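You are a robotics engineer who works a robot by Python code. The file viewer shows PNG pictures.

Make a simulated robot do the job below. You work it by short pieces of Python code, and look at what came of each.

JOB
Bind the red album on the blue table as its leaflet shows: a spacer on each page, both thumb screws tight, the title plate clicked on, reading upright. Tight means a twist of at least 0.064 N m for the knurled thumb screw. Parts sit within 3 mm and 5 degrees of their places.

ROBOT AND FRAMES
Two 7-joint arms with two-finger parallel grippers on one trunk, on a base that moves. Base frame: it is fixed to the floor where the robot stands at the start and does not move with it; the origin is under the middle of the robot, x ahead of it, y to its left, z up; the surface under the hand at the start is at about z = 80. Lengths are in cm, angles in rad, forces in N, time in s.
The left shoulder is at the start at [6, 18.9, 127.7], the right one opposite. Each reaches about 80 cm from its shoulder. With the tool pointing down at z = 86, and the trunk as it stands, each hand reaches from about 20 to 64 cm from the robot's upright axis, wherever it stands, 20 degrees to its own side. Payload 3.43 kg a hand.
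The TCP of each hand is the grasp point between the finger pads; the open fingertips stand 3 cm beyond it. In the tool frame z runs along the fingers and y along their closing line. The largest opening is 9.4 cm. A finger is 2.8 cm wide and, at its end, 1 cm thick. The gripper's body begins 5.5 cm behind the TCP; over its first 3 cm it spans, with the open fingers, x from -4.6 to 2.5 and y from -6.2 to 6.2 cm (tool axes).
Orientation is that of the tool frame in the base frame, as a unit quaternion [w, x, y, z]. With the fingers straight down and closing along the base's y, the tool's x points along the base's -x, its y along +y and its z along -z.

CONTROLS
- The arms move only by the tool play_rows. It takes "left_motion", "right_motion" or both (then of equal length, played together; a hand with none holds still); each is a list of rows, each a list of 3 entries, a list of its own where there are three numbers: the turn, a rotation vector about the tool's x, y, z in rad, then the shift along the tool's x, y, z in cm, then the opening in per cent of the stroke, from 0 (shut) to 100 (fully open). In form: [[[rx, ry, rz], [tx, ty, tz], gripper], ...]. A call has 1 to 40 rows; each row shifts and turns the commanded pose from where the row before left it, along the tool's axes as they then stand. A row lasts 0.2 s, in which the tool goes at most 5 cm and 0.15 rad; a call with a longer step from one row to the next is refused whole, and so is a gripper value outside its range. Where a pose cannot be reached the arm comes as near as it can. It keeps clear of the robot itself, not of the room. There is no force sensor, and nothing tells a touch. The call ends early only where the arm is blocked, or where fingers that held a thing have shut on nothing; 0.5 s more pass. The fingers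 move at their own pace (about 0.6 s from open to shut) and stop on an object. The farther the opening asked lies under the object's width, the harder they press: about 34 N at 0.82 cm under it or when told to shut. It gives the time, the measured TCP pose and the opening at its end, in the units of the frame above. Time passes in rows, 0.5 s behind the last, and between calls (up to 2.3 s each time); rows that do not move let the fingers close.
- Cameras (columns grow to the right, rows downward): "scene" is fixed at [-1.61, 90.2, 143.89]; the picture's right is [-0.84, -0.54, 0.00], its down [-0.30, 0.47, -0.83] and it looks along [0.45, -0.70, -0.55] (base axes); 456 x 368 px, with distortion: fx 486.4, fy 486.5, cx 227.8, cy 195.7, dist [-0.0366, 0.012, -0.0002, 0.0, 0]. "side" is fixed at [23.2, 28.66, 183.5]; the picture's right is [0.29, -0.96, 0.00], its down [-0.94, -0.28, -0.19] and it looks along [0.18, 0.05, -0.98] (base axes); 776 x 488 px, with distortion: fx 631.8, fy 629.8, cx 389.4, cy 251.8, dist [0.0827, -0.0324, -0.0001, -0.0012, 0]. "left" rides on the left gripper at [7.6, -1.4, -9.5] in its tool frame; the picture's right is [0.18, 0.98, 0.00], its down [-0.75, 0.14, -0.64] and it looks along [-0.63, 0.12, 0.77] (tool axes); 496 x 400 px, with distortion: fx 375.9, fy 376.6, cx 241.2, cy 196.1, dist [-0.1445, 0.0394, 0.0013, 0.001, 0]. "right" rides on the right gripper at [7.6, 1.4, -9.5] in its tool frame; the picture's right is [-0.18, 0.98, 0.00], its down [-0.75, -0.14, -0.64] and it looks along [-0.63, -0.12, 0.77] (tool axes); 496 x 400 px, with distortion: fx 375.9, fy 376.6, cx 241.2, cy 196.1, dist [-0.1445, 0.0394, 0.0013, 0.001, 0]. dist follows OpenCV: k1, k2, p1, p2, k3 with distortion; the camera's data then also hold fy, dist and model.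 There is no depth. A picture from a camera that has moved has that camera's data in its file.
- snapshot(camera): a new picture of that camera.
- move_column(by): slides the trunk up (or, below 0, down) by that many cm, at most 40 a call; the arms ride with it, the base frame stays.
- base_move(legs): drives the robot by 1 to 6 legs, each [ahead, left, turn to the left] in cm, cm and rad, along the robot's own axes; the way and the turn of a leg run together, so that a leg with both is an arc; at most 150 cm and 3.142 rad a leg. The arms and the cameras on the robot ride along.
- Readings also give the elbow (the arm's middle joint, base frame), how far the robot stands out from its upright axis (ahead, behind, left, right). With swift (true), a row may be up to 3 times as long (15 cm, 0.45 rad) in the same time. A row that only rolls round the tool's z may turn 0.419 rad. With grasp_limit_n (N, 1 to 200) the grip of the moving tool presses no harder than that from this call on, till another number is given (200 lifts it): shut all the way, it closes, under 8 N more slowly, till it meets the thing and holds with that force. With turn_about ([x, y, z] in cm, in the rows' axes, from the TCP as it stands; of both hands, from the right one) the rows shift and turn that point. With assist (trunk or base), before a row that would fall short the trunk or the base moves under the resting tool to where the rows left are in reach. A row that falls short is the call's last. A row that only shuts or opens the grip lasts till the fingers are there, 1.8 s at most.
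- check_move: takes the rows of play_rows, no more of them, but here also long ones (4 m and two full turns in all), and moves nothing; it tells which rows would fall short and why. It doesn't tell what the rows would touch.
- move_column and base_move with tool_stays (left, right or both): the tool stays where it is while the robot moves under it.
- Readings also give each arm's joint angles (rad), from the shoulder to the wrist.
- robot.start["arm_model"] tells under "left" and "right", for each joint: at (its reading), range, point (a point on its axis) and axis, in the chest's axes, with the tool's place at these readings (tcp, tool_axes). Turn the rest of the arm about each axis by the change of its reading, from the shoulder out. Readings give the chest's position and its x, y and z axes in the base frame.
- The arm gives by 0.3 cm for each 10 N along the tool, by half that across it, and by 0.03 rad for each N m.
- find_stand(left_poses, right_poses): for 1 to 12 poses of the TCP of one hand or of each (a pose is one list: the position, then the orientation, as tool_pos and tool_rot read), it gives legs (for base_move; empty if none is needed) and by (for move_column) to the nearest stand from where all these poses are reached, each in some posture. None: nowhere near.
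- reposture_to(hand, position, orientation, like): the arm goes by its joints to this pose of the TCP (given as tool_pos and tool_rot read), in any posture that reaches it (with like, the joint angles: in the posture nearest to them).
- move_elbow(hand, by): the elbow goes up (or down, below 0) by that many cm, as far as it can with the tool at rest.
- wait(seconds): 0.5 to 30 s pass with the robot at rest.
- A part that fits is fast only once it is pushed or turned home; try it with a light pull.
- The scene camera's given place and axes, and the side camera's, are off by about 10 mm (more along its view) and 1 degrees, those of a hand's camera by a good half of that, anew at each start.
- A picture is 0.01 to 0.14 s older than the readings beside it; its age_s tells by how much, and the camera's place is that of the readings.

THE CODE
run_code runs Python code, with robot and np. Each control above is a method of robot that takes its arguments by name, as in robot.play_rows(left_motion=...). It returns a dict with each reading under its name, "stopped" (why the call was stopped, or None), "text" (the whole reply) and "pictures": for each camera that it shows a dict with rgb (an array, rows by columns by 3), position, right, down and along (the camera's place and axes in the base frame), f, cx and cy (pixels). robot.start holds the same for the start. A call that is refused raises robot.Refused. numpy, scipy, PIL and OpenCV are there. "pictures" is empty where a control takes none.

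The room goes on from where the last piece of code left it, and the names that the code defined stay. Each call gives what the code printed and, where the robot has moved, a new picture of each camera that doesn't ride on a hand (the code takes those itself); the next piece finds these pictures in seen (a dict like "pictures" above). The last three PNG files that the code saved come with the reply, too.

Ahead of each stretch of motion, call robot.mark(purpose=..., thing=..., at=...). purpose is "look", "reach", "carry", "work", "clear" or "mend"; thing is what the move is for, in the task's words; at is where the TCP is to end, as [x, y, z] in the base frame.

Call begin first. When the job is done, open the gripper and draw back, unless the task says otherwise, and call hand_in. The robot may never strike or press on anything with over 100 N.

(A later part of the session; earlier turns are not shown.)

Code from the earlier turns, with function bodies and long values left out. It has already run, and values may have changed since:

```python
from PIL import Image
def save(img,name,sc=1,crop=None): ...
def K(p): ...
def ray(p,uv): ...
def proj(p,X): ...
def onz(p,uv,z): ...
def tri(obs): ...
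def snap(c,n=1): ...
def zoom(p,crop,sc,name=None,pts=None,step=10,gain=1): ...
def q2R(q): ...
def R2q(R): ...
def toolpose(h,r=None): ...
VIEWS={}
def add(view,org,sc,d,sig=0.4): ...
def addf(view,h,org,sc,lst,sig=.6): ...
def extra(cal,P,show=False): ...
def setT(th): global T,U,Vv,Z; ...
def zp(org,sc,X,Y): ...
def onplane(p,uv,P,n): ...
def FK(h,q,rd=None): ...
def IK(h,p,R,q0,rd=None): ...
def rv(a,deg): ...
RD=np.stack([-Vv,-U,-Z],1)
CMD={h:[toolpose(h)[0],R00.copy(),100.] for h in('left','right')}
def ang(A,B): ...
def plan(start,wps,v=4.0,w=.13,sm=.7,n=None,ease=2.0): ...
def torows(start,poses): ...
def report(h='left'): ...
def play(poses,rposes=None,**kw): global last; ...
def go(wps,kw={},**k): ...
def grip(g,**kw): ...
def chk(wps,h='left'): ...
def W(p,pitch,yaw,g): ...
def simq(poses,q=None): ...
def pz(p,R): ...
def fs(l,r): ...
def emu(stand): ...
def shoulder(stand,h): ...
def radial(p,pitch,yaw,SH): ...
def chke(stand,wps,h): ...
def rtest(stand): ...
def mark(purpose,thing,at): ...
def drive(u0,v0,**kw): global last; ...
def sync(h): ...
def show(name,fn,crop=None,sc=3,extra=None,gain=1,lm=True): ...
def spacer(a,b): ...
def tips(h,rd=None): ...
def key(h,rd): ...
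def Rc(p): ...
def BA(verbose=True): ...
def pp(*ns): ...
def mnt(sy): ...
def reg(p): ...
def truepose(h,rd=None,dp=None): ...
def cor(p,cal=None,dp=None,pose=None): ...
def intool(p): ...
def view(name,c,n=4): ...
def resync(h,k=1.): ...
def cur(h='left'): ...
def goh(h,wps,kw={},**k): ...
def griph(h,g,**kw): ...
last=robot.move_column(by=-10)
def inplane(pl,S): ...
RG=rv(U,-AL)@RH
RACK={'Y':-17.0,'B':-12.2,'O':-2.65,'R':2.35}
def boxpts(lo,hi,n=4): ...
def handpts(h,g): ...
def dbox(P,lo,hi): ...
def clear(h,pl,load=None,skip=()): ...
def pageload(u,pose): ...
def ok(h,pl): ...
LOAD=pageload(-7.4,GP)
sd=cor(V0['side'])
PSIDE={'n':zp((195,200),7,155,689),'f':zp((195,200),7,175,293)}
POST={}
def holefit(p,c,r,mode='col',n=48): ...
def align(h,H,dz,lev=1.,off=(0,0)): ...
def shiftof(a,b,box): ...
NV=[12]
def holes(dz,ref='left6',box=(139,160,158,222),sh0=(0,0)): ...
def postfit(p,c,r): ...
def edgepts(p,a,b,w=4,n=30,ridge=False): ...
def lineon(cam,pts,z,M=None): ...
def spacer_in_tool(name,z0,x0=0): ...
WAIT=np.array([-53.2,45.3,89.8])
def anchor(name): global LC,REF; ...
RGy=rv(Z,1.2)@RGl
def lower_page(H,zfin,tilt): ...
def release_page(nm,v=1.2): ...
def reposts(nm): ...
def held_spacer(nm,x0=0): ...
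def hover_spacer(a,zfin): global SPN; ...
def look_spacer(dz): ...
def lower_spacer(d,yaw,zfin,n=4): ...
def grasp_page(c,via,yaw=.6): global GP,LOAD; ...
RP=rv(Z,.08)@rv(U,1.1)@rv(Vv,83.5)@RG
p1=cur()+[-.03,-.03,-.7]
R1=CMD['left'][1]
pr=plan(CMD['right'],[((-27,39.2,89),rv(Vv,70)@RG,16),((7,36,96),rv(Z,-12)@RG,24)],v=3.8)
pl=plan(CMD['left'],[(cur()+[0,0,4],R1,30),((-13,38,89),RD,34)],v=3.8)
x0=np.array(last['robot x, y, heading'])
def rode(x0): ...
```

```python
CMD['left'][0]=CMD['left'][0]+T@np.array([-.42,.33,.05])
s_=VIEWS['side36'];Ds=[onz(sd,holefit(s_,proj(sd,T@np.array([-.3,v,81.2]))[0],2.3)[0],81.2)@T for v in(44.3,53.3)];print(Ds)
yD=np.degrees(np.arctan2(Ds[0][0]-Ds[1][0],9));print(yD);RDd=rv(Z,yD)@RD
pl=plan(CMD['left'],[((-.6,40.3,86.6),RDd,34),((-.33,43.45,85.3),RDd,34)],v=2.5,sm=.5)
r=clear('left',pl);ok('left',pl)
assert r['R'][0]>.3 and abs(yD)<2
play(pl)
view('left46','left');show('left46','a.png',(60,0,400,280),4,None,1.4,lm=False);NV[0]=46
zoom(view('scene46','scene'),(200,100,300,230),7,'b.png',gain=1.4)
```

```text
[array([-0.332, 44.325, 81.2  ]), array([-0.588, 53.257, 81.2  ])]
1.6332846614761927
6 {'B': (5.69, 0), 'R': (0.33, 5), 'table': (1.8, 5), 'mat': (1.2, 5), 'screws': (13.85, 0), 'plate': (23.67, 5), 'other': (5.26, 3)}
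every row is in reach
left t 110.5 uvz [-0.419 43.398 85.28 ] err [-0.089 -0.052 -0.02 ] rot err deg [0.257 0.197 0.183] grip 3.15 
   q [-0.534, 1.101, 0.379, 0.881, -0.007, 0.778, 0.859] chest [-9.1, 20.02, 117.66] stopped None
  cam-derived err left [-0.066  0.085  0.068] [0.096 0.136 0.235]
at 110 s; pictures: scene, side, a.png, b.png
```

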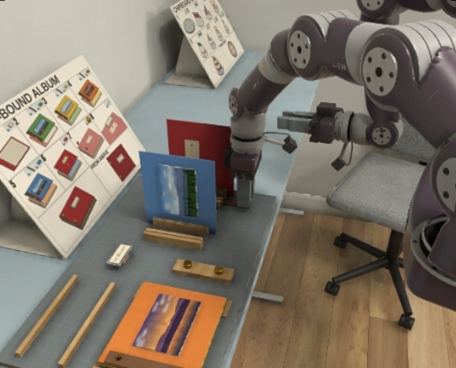

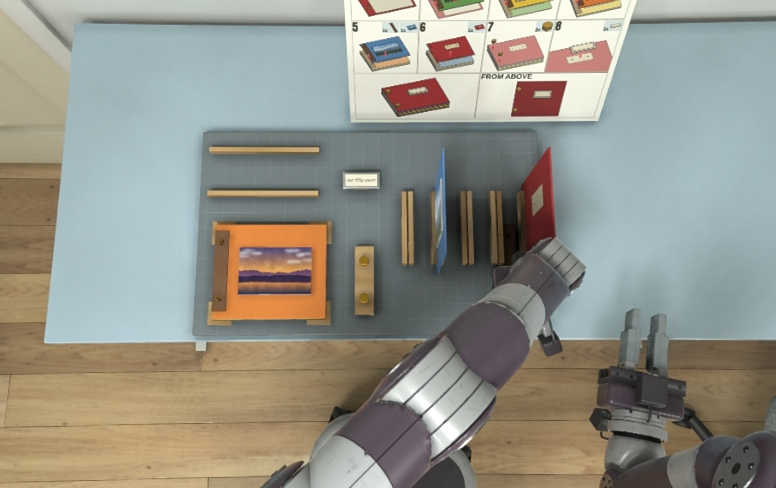

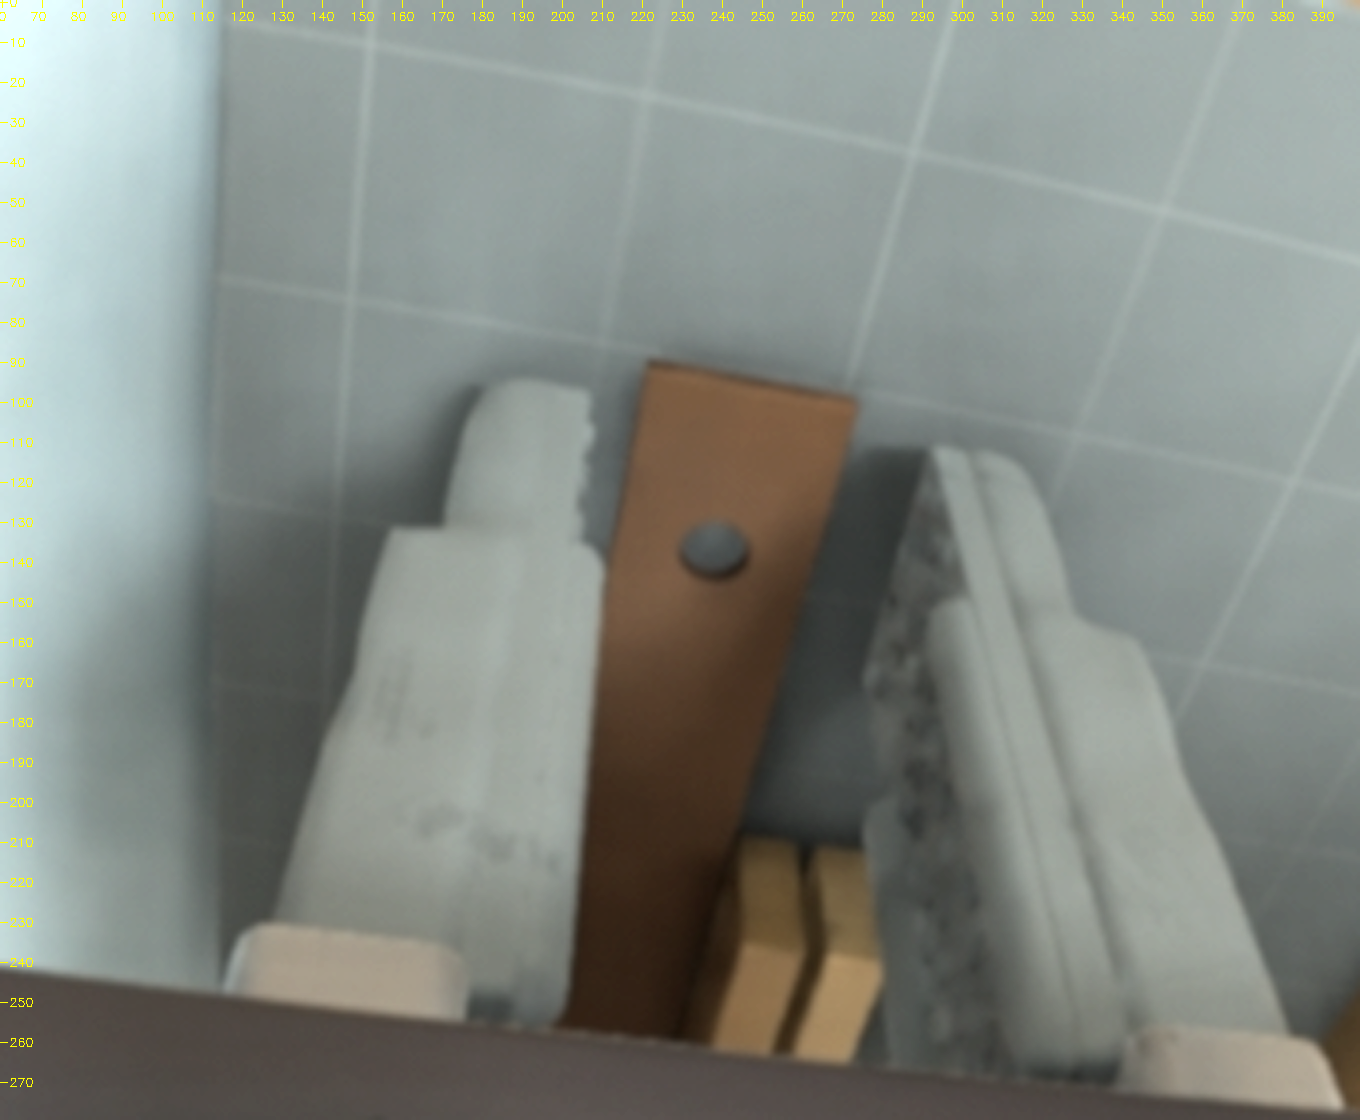

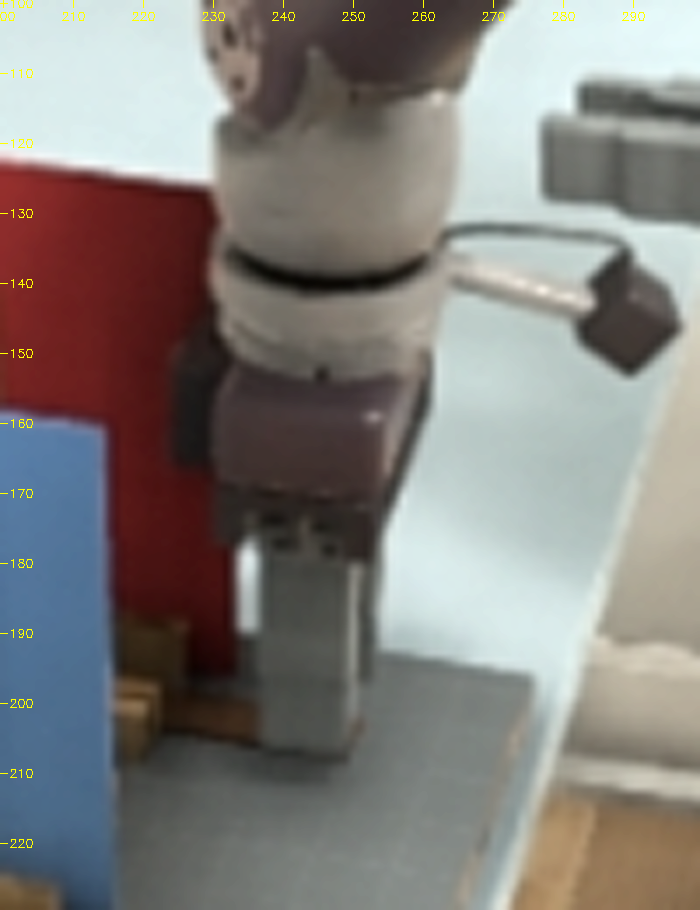

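```python
l=VIEWS['left46'];p=intool(l);c,ax,_=holefit(l,(238,137),8.5);a=onz(p,c,4.1);print(a)
print([lineon(p,edgepts(l,A,B),4.1) for A,B in[((220,96),(212,138)),((272,105),(245,205))]])
p1=cur()+(CMD['left'][1]@np.array([-.08,a[1]-.03,1.3]))@T
pl=plan(CMD['left'],[(p1,RDd,32)],n=3);pl+=[pl[-1],[pl[-1][0],pl[-1][1],0]]
play(pl,grasp_limit_n=12)
view('left47','left');i1=show('left47',None,(150,60,340,280),4,None,1.4,lm=False)
assert 1.9<last['left_grip_width']<2.4
mark('carry','spacer',(-53.2,45.3,89.8))
go([(p1+[0,-.3,3],RDd,0)],v=1.5)
view('left48','left');i2=show('left48',None,(150,60,340,280),4,None,1.4,lm=False);NV[0]=48
Image.fromarray(np.hstack([i1,i2])).save('a.png')
zoom(view('scene48','scene'),(170,100,300,230),7,'b.png',gain=1.6)
```

```text
[-0.826 -0.073  4.1  ]
[(np.float64(-2.89), np.float64(-1.142), np.float64(0.0203)), (np.float64(-1.93), np.float64(0.978), np.float64(0.005))]
left t 112.8 uvz [-0.219 43.579 84.38 ] err [0.01  0.046 0.38 ] rot err deg [ 0.     0.    -0.288] grip 2.15 
   q [-0.532, 1.148, 0.368, 0.848, 0.0, 0.775, 0.843] chest [-9.13, 20.02, 117.67] stopped None
  cam-derived err left [-0.019  0.101  0.183] [-0.103 -0.035 -0.361]
left t 114.2 uvz [-0.351 43.242 86.97 ] err [-0.121  0.01  -0.03 ] rot err deg [ 0.     0.    -0.288] grip 2.15 
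   q [-0.538, 1.058, 0.382, 0.909, -0.002, 0.791, 0.85] chest [-9.1, 20.02, 117.66] stopped None
  cam-derived err left [ 0.016 -0.048 -0.078] [-0.097 -0.09  -0.315]
at 114 s; pictures: scene, side, a.png, b.png
```

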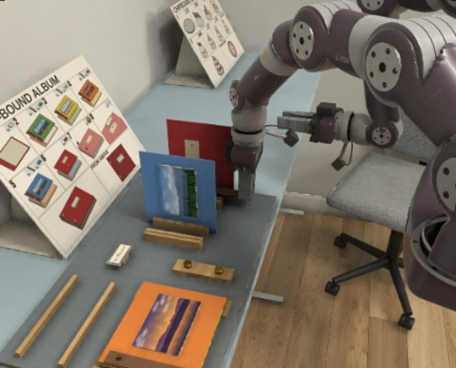

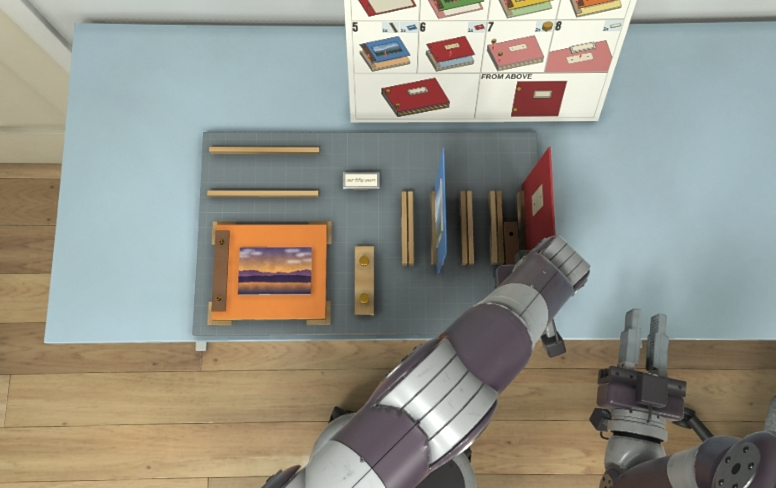

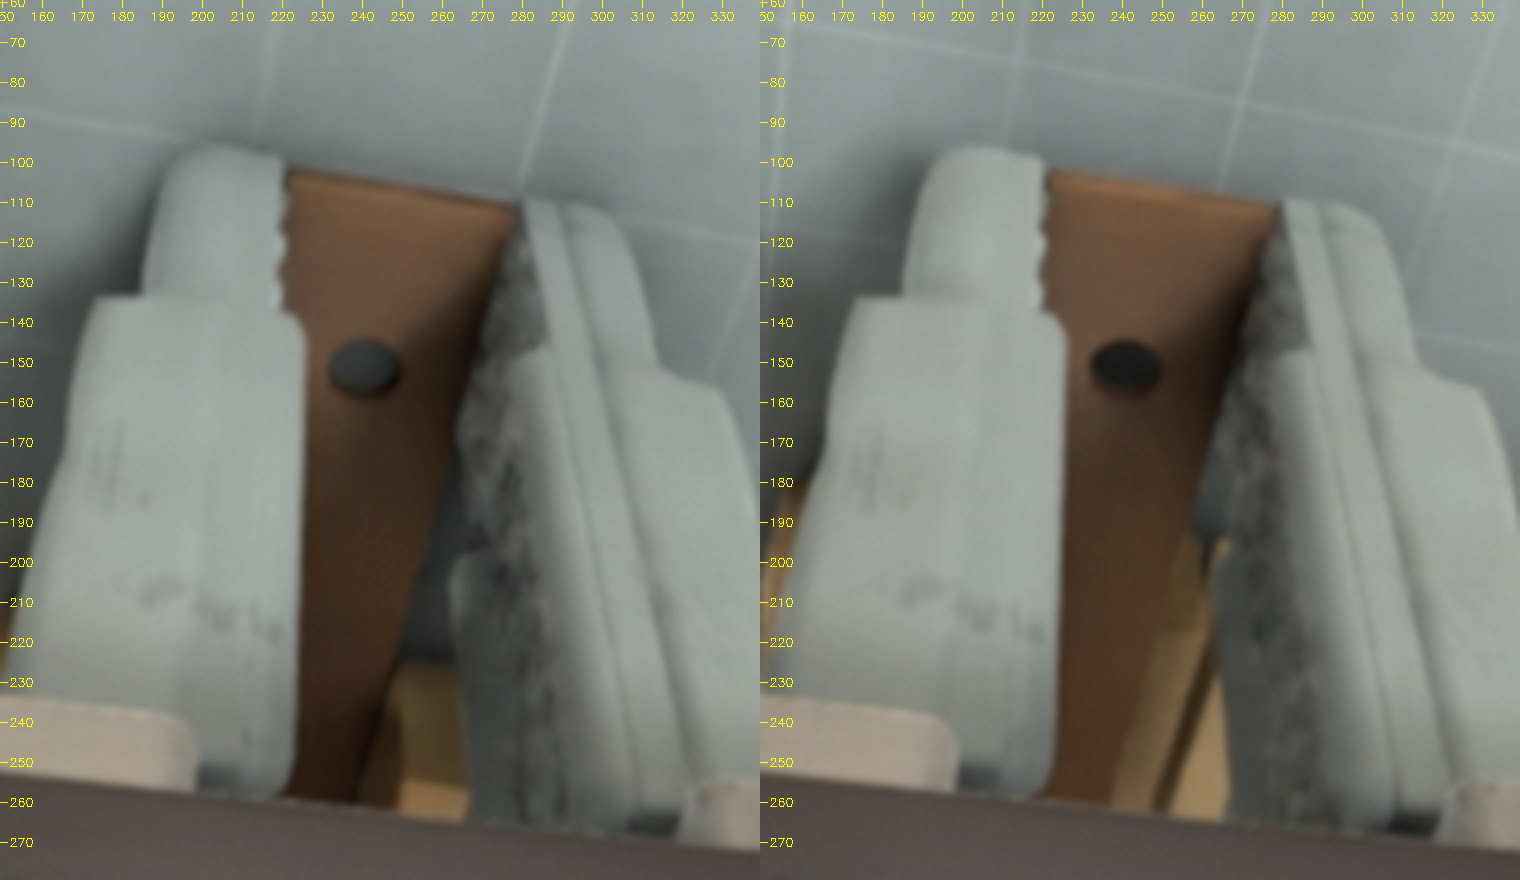

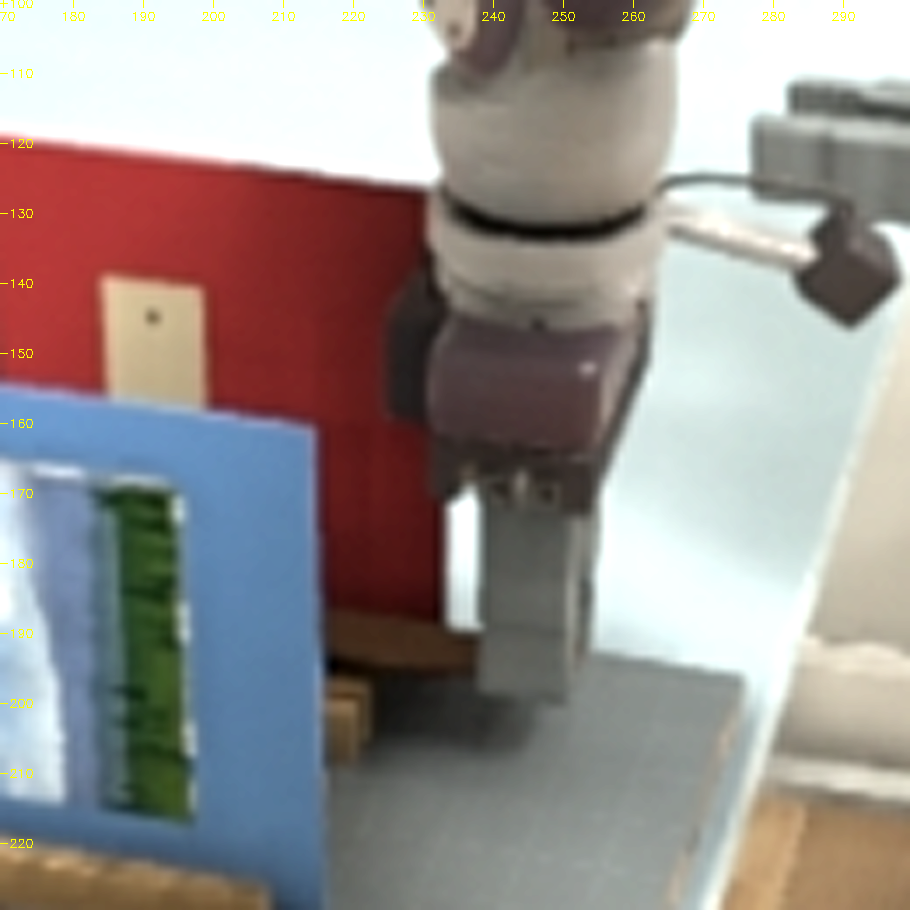

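```python
SPL=boxpts((-11.8,-1.1,3),(1.2,1.1,3.3),8)
pl=plan(CMD['left'],[((-.6,40,88.5),RDd,0),((-3.5,32.5,90),RDd,0),((-17,32.5,90),RD,0),(WAIT+[7.2,.1,0],RD,0)],v=3.3)
r=clear('left',pl,SPL);ok('left',pl);assert r['B'][0]>1.5 and r['R'][0]>.4
play(pl)
x0=np.array(last['robot x, y, heading']);drive(-29.2,-3.2);rode(x0)
view('left49','left');view('right49','right');NV[0]=49
show('left49','a.png',(0,0,400,270),4,[POST['n'],POST['f']],1.1,lm=False)
```

```text
20 {'B': (2.51, 7), 'R': (0.5, 0), 'table': (3.56, 0), 'mat': (2.96, 0), 'screws': (3.74, 11), 'plate': (11.39, 14), 'other': (5.17, 1)}
every row is in reach
left t 119.1 uvz [-45.914  45.608  89.82 ] err [0.086 0.208 0.02 ] rot err deg [ 0.13   0.097 -0.162] grip 2.15 
   q [0.485, 0.517, 0.695, 1.515, -0.003, 0.412, -0.197] chest [-9.08, 20.43, 117.7] stopped None
time_s: 120.7
left_tool_pos: [28.27, 63.87, 89.98]
left_tool_rot: [0.001, -0.143, 0.99, 0.001]
left_grip_width: 2.15
left_joint angles: [0.485, 0.517, 0.695, 1.515, -0.002, 0.414, -0.197]
left_elbow: [15.51, 57.2, 134.12]
right_tool_pos: [36.71, 3.86, 96.1]
right_tool_rot: [0.668, -0.03, 0.743, 0.027]
right_grip_width: 2.26
right_joint angles: [0.283, 0.824, 0.744, 1.888, -0.367, -1.761, -0.112]
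right_elbow: [21.18, 0.6, 125.11]
trunk travel left (down, up): [-75.0, 24.0]
robot x, y, heading: [-11.31, 27.01, 0.004]
stands out: [51.3, 26.4, 42.0, 32.3]
chest position: [-11.28, 27.14, 117.77]
chest axes: [[1.0, 0.0015, -0.0018], [-0.0015, 1.0, 0.0], [0.0018, 0.0, 1.0]]
rode [-7.133 -0.054  0.   ] 0.001
left t 120.7 uvz [-53.132  45.339  89.98 ] err [ 0.001 -0.007  0.18 ] rot err deg [ 0.13   0.097 -0.162] grip 2.15 
   q [0.485, 0.517, 0.695, 1.515, -0.002, 0.414, -0.197] chest [-11.28, 27.14, 117.77] stopped None
right t 120.7 uvz [ 6.788 36.283 96.1  ] err [-0.384  0.23   0.1  ] rot err deg [-0.083  0.02   0.026] grip 2.26 
   q [0.283, 0.824, 0.744, 1.888, -0.367, -1.761, -0.112] chest [-11.28, 27.14, 117.77] stopped None
  cam-derived err left [-0.114  0.105  0.132] [0.012 0.077 0.038]
  cam-derived err right [-0.249  0.25   0.08 ] [-0.176  0.088  0.001]
at 121 s; pictures: scene, side, a.png
```

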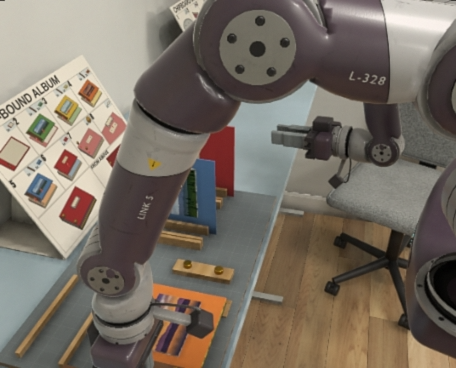

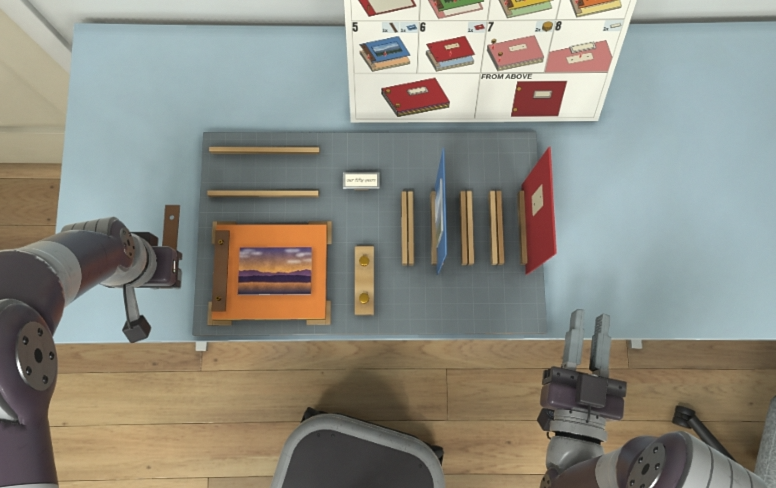

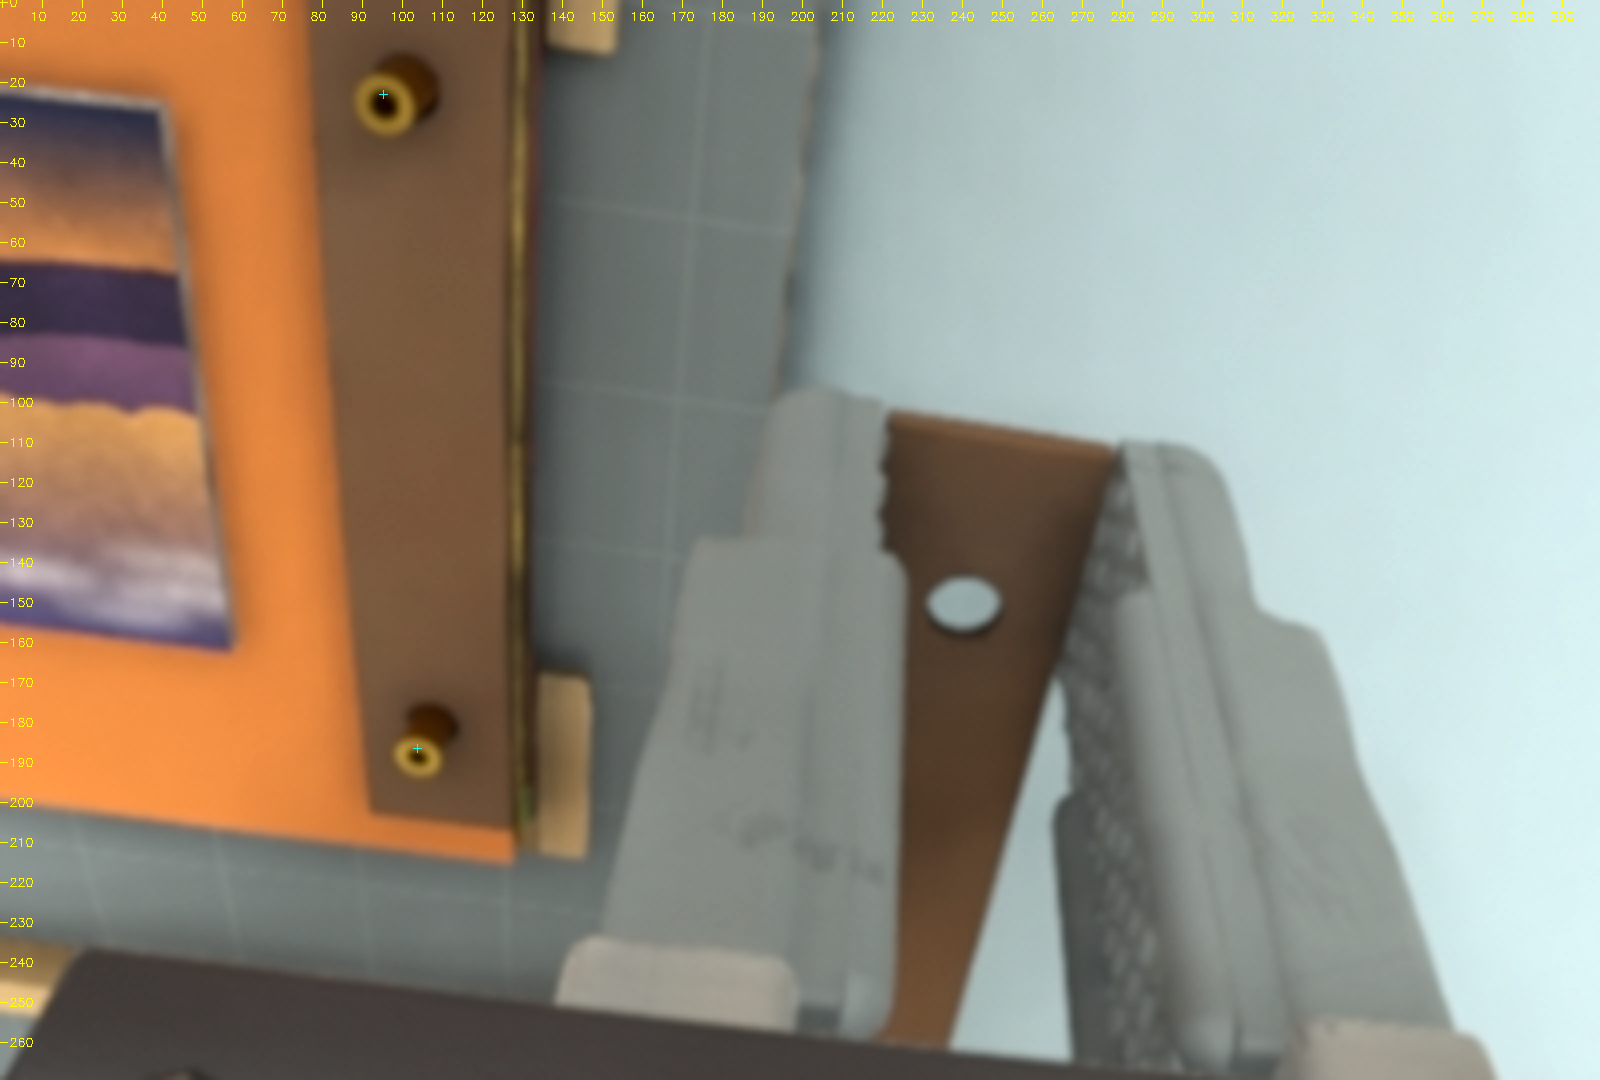

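```python
anchor('left49')
CMD['right'][0]=CMD['right'][0]+T@np.array([-.35,.2,0])
grasp_page('B',[((-9.5,38.5,97),RG,27)])
```

```text
posts px [array([95.531, 25.72 ]), array([103.986, 188.804])] dp [ 0.028 -0.081 -0.089] [-0.047  0.009  0.041] [-0.028  0.005  0.035 -0.024]
10 {'B': (0.39, 9), 'R': (6.41, 3), 'table': (6.67, 9), 'mat': (6.07, 9), 'screws': (7.96, 9), 'plate': (17.62, 9), 'other': (31.53, 9)}
every row is in reach
right t 124.0 uvz [-12.217  48.032  97.11 ] err [ 0.008 -0.048  0.19 ] rot err deg [-0.005  0.167  0.344] grip 0.54 
   q [-0.367, 0.843, 0.621, 1.721, 0.061, -1.511, -0.007] chest [-11.26, 27.34, 117.66] stopped None
  cam-derived err right [-0.181 -0.03   0.179] [-0.118  0.249  0.42 ]
[-12.311  48.041  97.104]
at 124 s; pictures: scene, side, a.png
```

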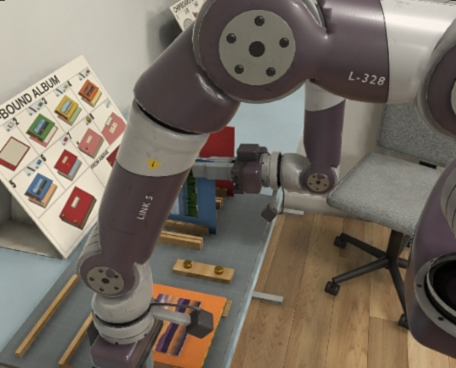

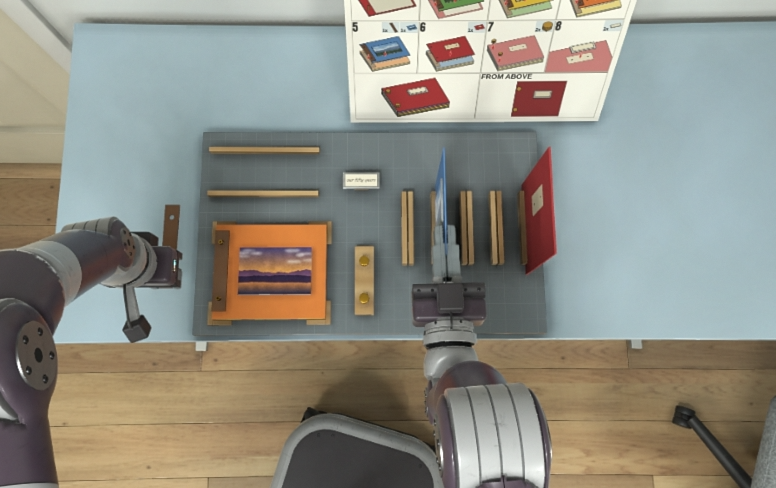

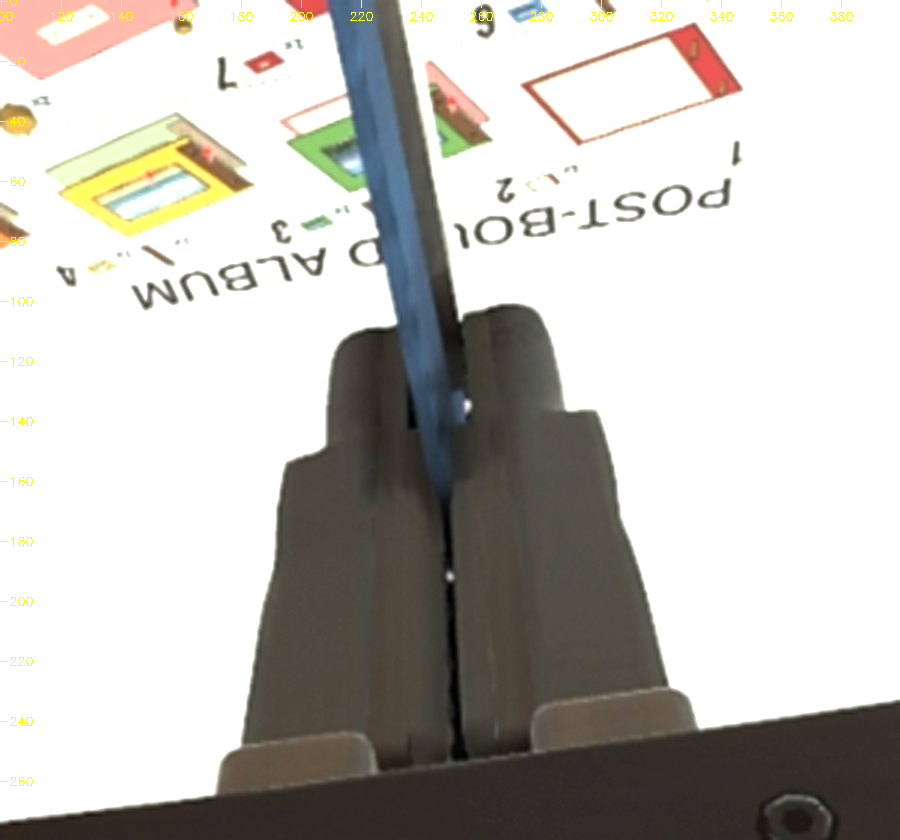

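```python
RP=rv(Z,.25)@rv(U,1.1)@rv(Vv,83.5)@RG;HOV=np.array([-31.85,41.15,86.35])
p1=cur('right');del RACK['B']
pl=plan(CMD['right'],[(p1+[-.08,0,1],RGy,0),(p1+[-.12,0,5.5],RGy,0),((-18,45.5,101.5),rv(Vv,35)@RG,0),((-28,41.8,93.5),rv(Vv,80)@RG,0),(HOV+[.3,0,2.5],RP,0),(HOV,RP,0)],v=3,w=.12,sm=.5)
r=clear('right',pl,LOAD);ok('right',pl)
assert min(r[k][0] for k in r if k not in('mat','table'))>1.5
mark('carry','blue page',HOV-[0,0,1.3])
play(None,pl)
BOX=(137,162,155,224)
H=holes(.8,REF,BOX)
```

```text
19 {'R': (10.16, 0), 'table': (0.88, 0), 'mat': (0.28, 0), 'screws': (3.95, 5), 'plate': (4.33, 5), 'other': (3.56, 17)}
every row is in reach
right t 128.1 uvz [-31.817  41.124  86.4  ] err [ 0.033 -0.026  0.05 ] rot err deg [-0.306 -0.315  0.014] grip 0.54 
   q [-0.991, 1.281, 0.635, 1.288, 0.593, -1.627, 1.487] chest [-11.11, 27.34, 117.91] stopped None
  cam-derived err left [-0.159  0.164  0.173] [-0.096 -0.006  0.025]
view 50 shift [-0.042 -0.179] 0.9722809893345643
n hole-post [0.011 0.187 0.742] [array([0.2, 0.7]), array([0.1, 0.2])] [15.6 18.1] [4.2 4.5]
f hole-post [-0.019  0.212  0.673] [array([0.1, 0.1]), array([0., 0.])] [ 8.7 12.5] [3.6 4.1]
dist 8.989742829121147
at 128 s; pictures: scene, side, a.png
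```

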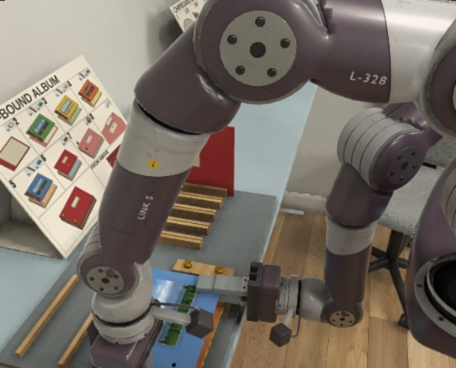

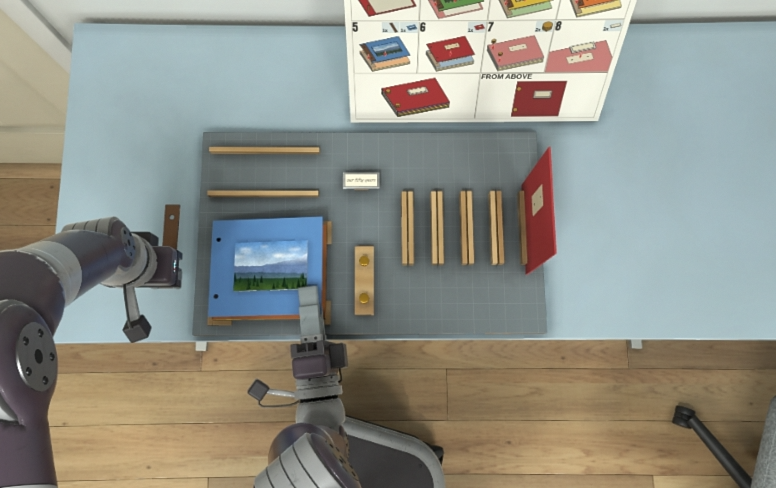

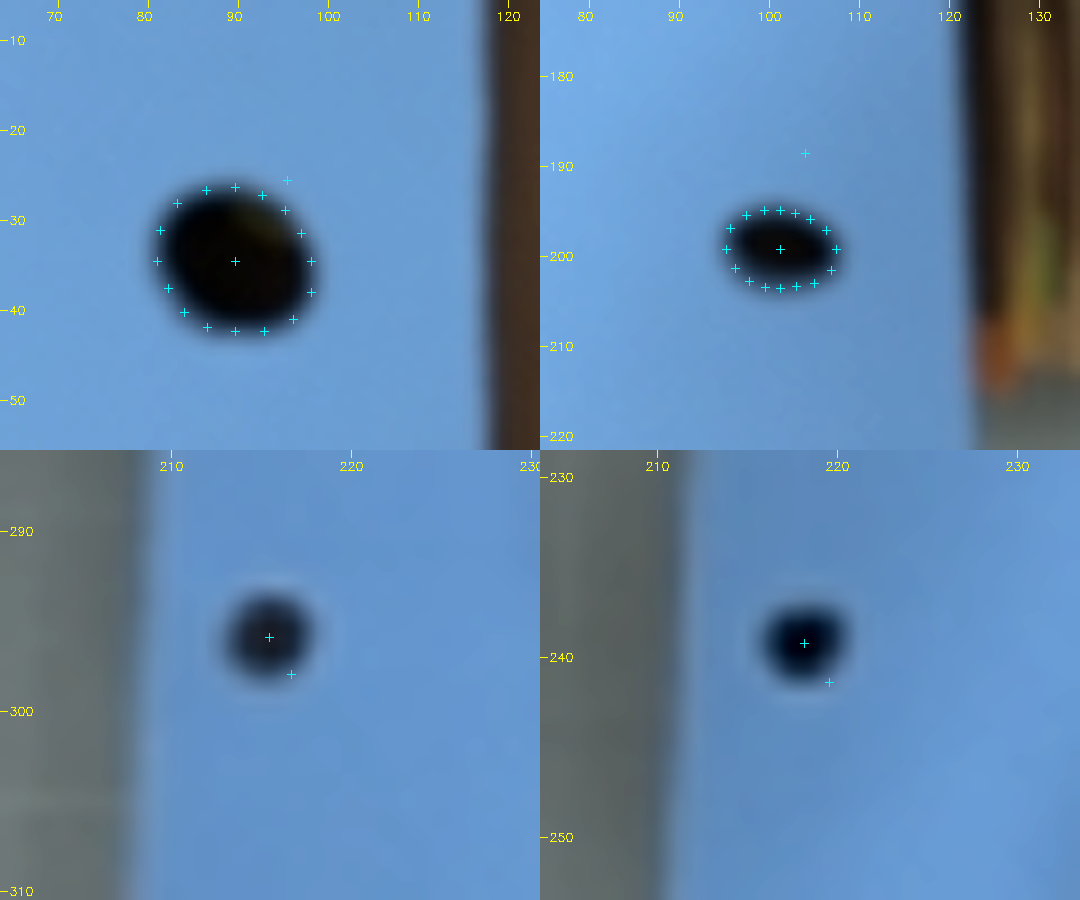

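```python
p1,R1=align('right',H,.28)
goh('right',[(p1,R1,0)],n=2)
H=holes(.3,REF,BOX)
e=max(np.linalg.norm((H[k]-POST[k])[:2]) for k in 'nf');print(e)
if e<.085: lower_page(H,85.15,0.)
```

```text
shift [ 0.004 -0.199 -0.428] turn [ 0.439  0.001 -0.185]
right t 129.1 uvz [-31.816  40.883  85.95 ] err [ 0.051 -0.004  0.078] rot err deg [ 0.027 -0.209 -0.049] grip 0.54 
   q [-1.002, 1.311, 0.632, 1.262, 0.614, -1.639, 1.487] chest [-11.12, 27.34, 117.91] stopped None
  cam-derived err left [-0.152  0.153  0.17 ] [-0.103 -0.018  0.032]
view 51 shift [-0.93  -0.141] 0.9770132252728819
n hole-post [ 0.006 -0.     0.252] [array([0. , 0.2]), array([0., 0.])] [15.  18.6] [4.  4.4]
f hole-post [0.057 0.072 0.243] [array([-0.1, -0.1]), array([-0., -0.])] [ 8.7 12.4] [3.8 4.3]
dist 9.036755100612808
0.09191154678422733
at 129 s; pictures: scene, side, a.png
```

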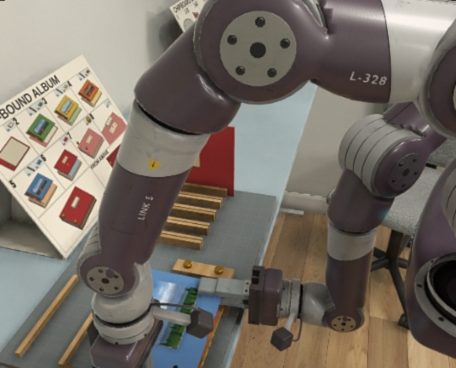

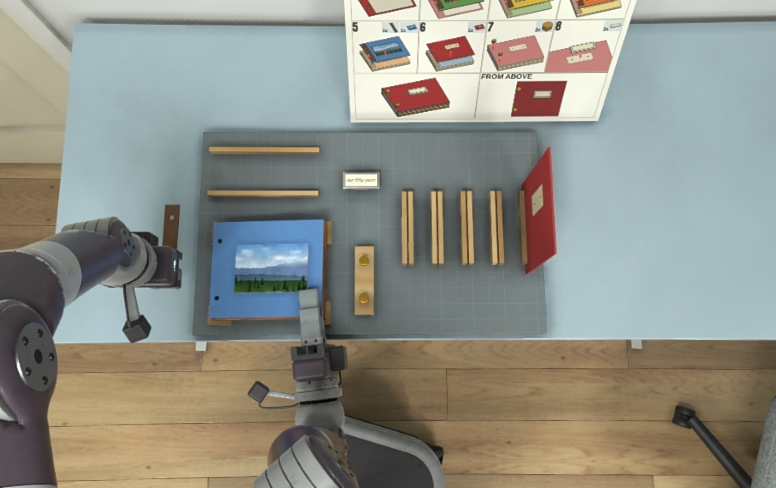

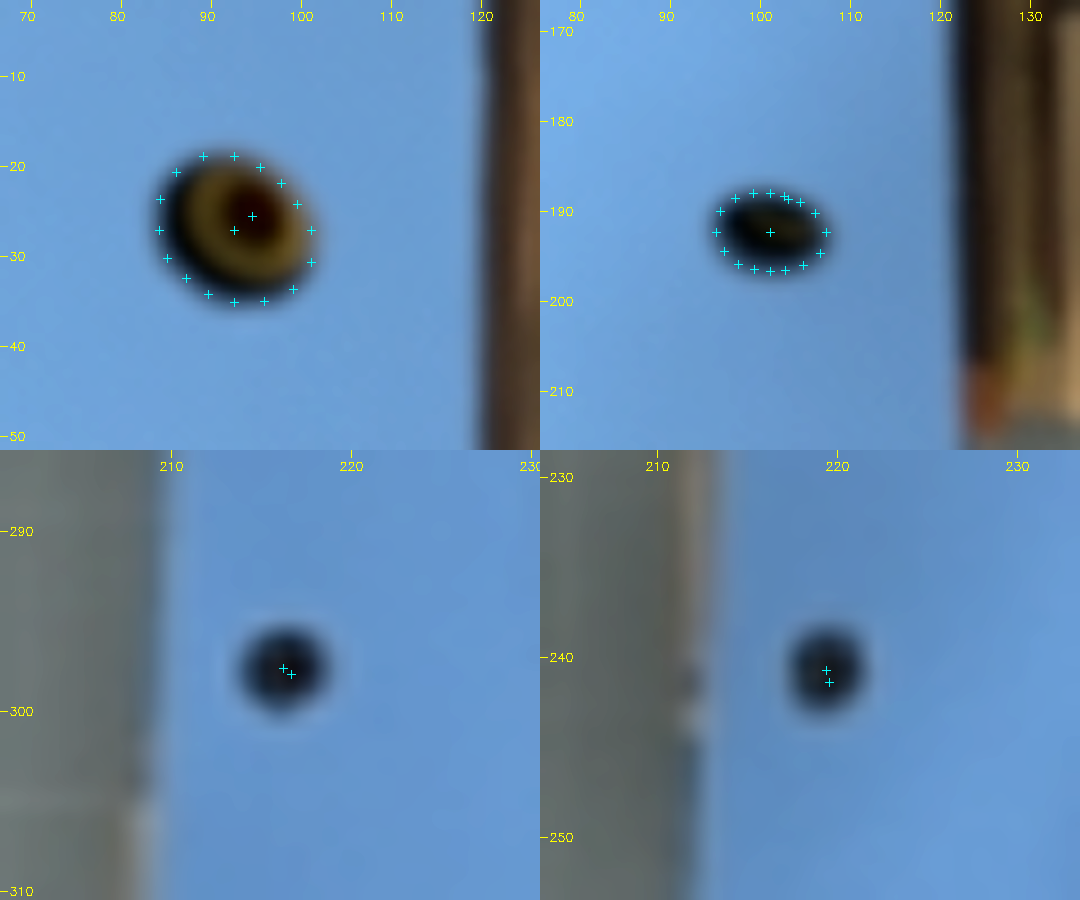

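```python
lower_page(H,85.13,0.)
```

```text
right t 130.6 uvz [-31.993  40.675  85.2  ] err [-0.094 -0.177  0.07 ] rot err deg [ 0.041 -0.208 -0.273] grip 0.54 
   q [-1.007, 1.337, 0.627, 1.237, 0.62, -1.637, 1.487] chest [-11.12, 27.35, 117.91] stopped None
  cam-derived err left [-0.161  0.155  0.17 ] [-0.106 -0.025  0.033]
  cam-derived err right [-0.083 -0.002  0.125] [ 0.04  -0.132 -0.115]
at 131 s; pictures: scene, side, a.png, b.png
```

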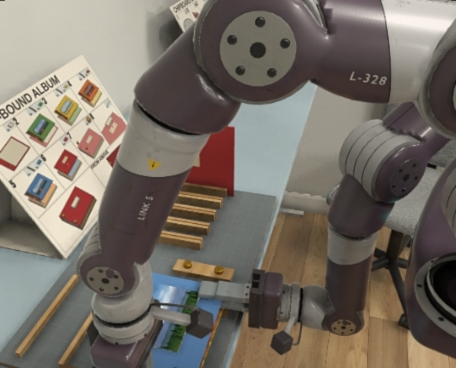

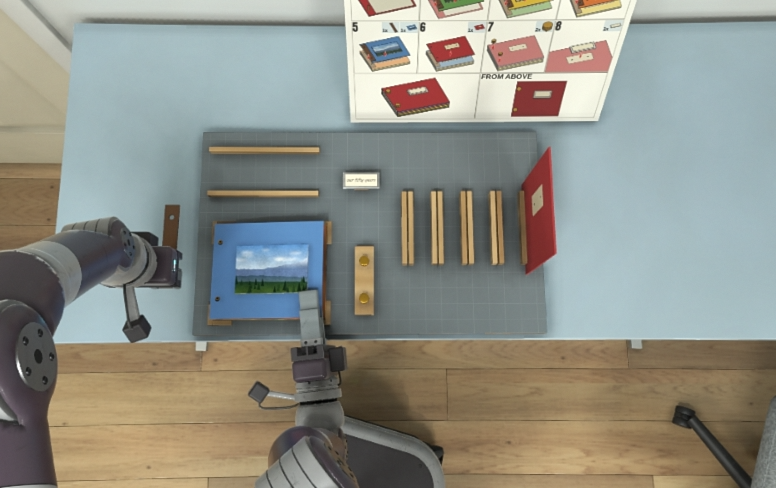

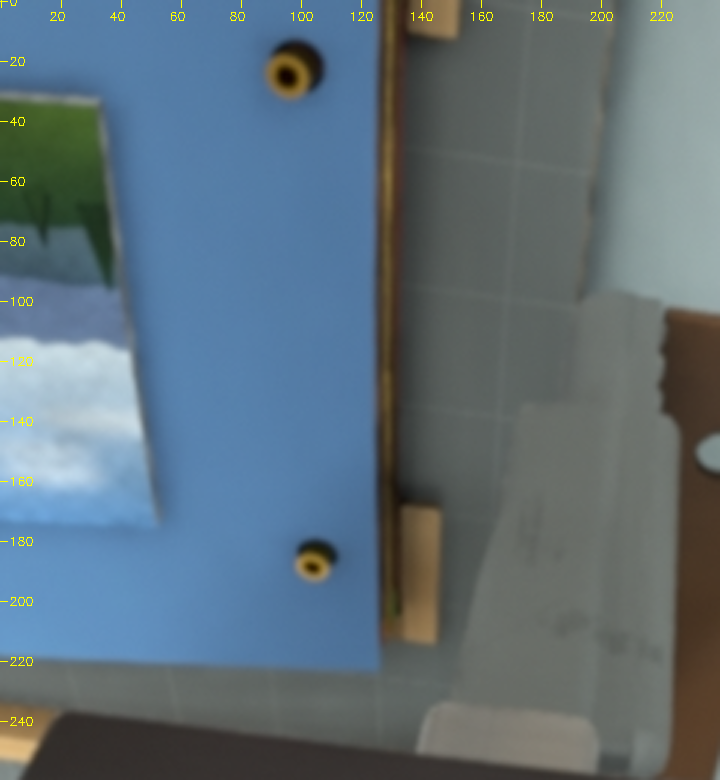

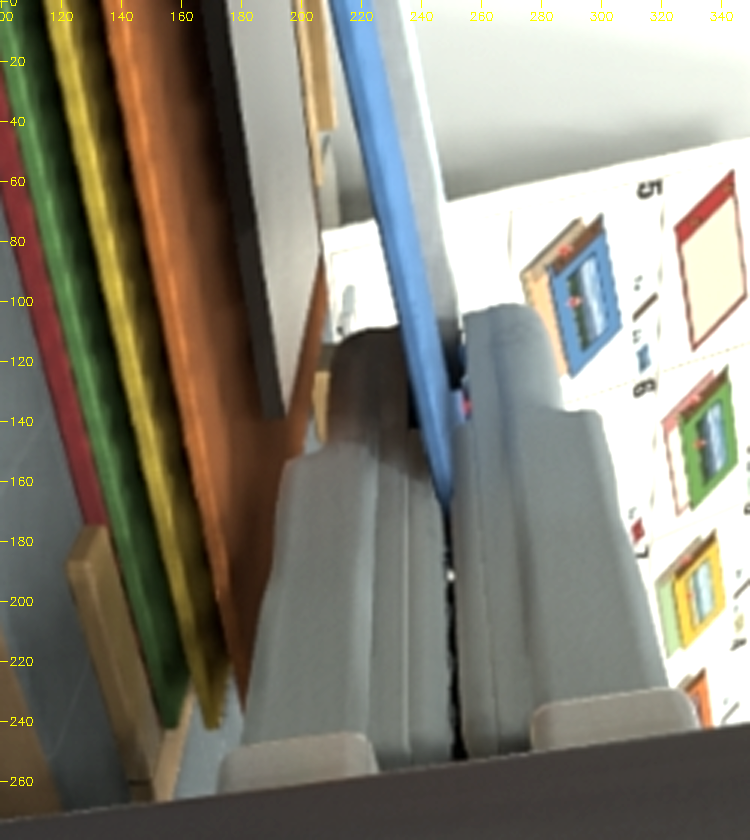

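```python
nm='left%d'%NV[0];reposts(nm)
for n_ in('left47','left48',nm):
    l=VIEWS[n_];p=intool(l);c,ax,_=holefit(l,(240.5,150.5),9);print(n_,c,ax,onz(p,c,3.2),lineon(p,edgepts(l,(262,174),(238.5,256)),3.08))
print('C',lineon(p,edgepts(VIEWS['left32'],(262,174),(239.5,256)),3.08),'B',lineon(p,edgepts(VIEWS['left15'],(262,174),(244,240)),3.08))
t,R=truepose('left',VIEWS['left49']['rd']);s_=view('side52','side')
X0=t+R@np.array([-9.8,.04,3.2]);c2,ax,_=holefit(s_,proj(sd,X0)[0],2.3)
for z in(3.2,3.5,3.8): print((onplane(sd,c2,t+R[:,2]*z,R[:,2])-t)@R)
print((t-CMD['left'][0])@T)
```

```text
[-1.116 -0.104] 0.9779555388642474
n [95.146 25.171] [-46.512  42.99   83.526]
f [103.664 188.667] [-46.533  51.97   83.526]
left47 [238.083 151.928] (15.457806587219238, 26.557239532470703) [-0.965 -0.054  3.2  ] (np.float64(0.63), np.float64(1.131), np.float64(0.0352))
left48 [237.933 151.95 ] (14.639446258544922, 26.72608184814453) [-0.967 -0.059  3.2  ] (np.float64(-0.78), np.float64(1.085), np.float64(0.0366))
left53 [236.963 150.278] (12.196062088012695, 27.326515197753906) [-0.893 -0.113  3.2  ] (np.float64(-0.51), np.float64(1.083), np.float64(0.0024))
C (np.float64(-0.03), np.float64(1.118), np.float64(0.0023)) B (np.float64(-0.09), np.float64(1.115), np.float64(0.0022))
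[-9.854 -0.1    3.2  ]
[-9.932  0.001  3.5  ]
[-10.01    0.102   3.8  ]
[-0.028 -0.031  0.067]
at 131 s; pictures: none, as the robot has not moved
```

```python
l=VIEWS[nm];g_=l['rgb'][140:162,228:254].astype(float)[...,2];w=np.clip(g_-np.median(g_)-15,0,None);w=np.minimum(w,np.percentile(w,85));ys,xs=np.mgrid[140:162,228:254];c=np.array([(xs*w).sum(),(ys*w).sum()])/w.sum();print(c)
SPN=onz(p,c,3.22);print(SPN)
RSD=rv(Z,.15)@rv(U,2.3)@RD
tgt=POST['n']@T+[0,0,.45]-(RSD@SPN)@T+[.1,-.08,-.05]
mark('carry','spacer',tgt-[0,0,.8])
go([(tgt+[-.8,.2,1.5],RSD,0),(tgt,RSD,0)],v=2.2)
def lookD():
    i=NV[0]=NV[0]+1;l=view('left%d'%i,'left');s_=view('side%d'%i,'side');p=intool(l);t,R=truepose('left')
    print('view',i,'hole-post by readings',(t+R@SPN-POST['n'])@T)
    zoom(l,(150,0,400,270),4,'a.png',gain=1.5);zoom(l,(222,132,258,168),16,'b.png',[c],gain=3)
    zoom(s_,(200,215,245,275),16,'c.png',[PSIDE['f']],gain=1.6)
    cam=cor(l)
    for nm_,u_,rg in[('grid',-49.48,1),('mat',-50.72,0)]:
        print(nm_,lineon(cam,edgepts(l,*proj(cam,np.array([[u_,38.3,80.9],[u_,42.,80.9]])@T.T),w=5,ridge=rg),80.9,RD))
lookD()
```

```text
[240.526 150.209]
[-0.878  0.033  3.22 ]
left t 132.1 uvz [-46.434  42.007  87.14 ] err [-0.059  0.103  0.032] rot err deg [ 0.018  0.008 -0.068] grip 2.15 
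   q [0.307, 0.459, 0.827, 1.614, -0.002, 0.199, -0.017] chest [-11.12, 27.32, 117.91] stopped None
  cam-derived err left [-0.059  0.202  0.051] [-0.073  0.052 -0.153]
view 54 hole-post by readings [0.041 0.071 0.441]
grid (np.float64(0.06), np.float64(49.564), np.float64(0.0048))
mat (np.float64(0.04), np.float64(50.809), np.float64(0.0074))
at 132 s; pictures: scene, side, a.png, b.png, c.png
```

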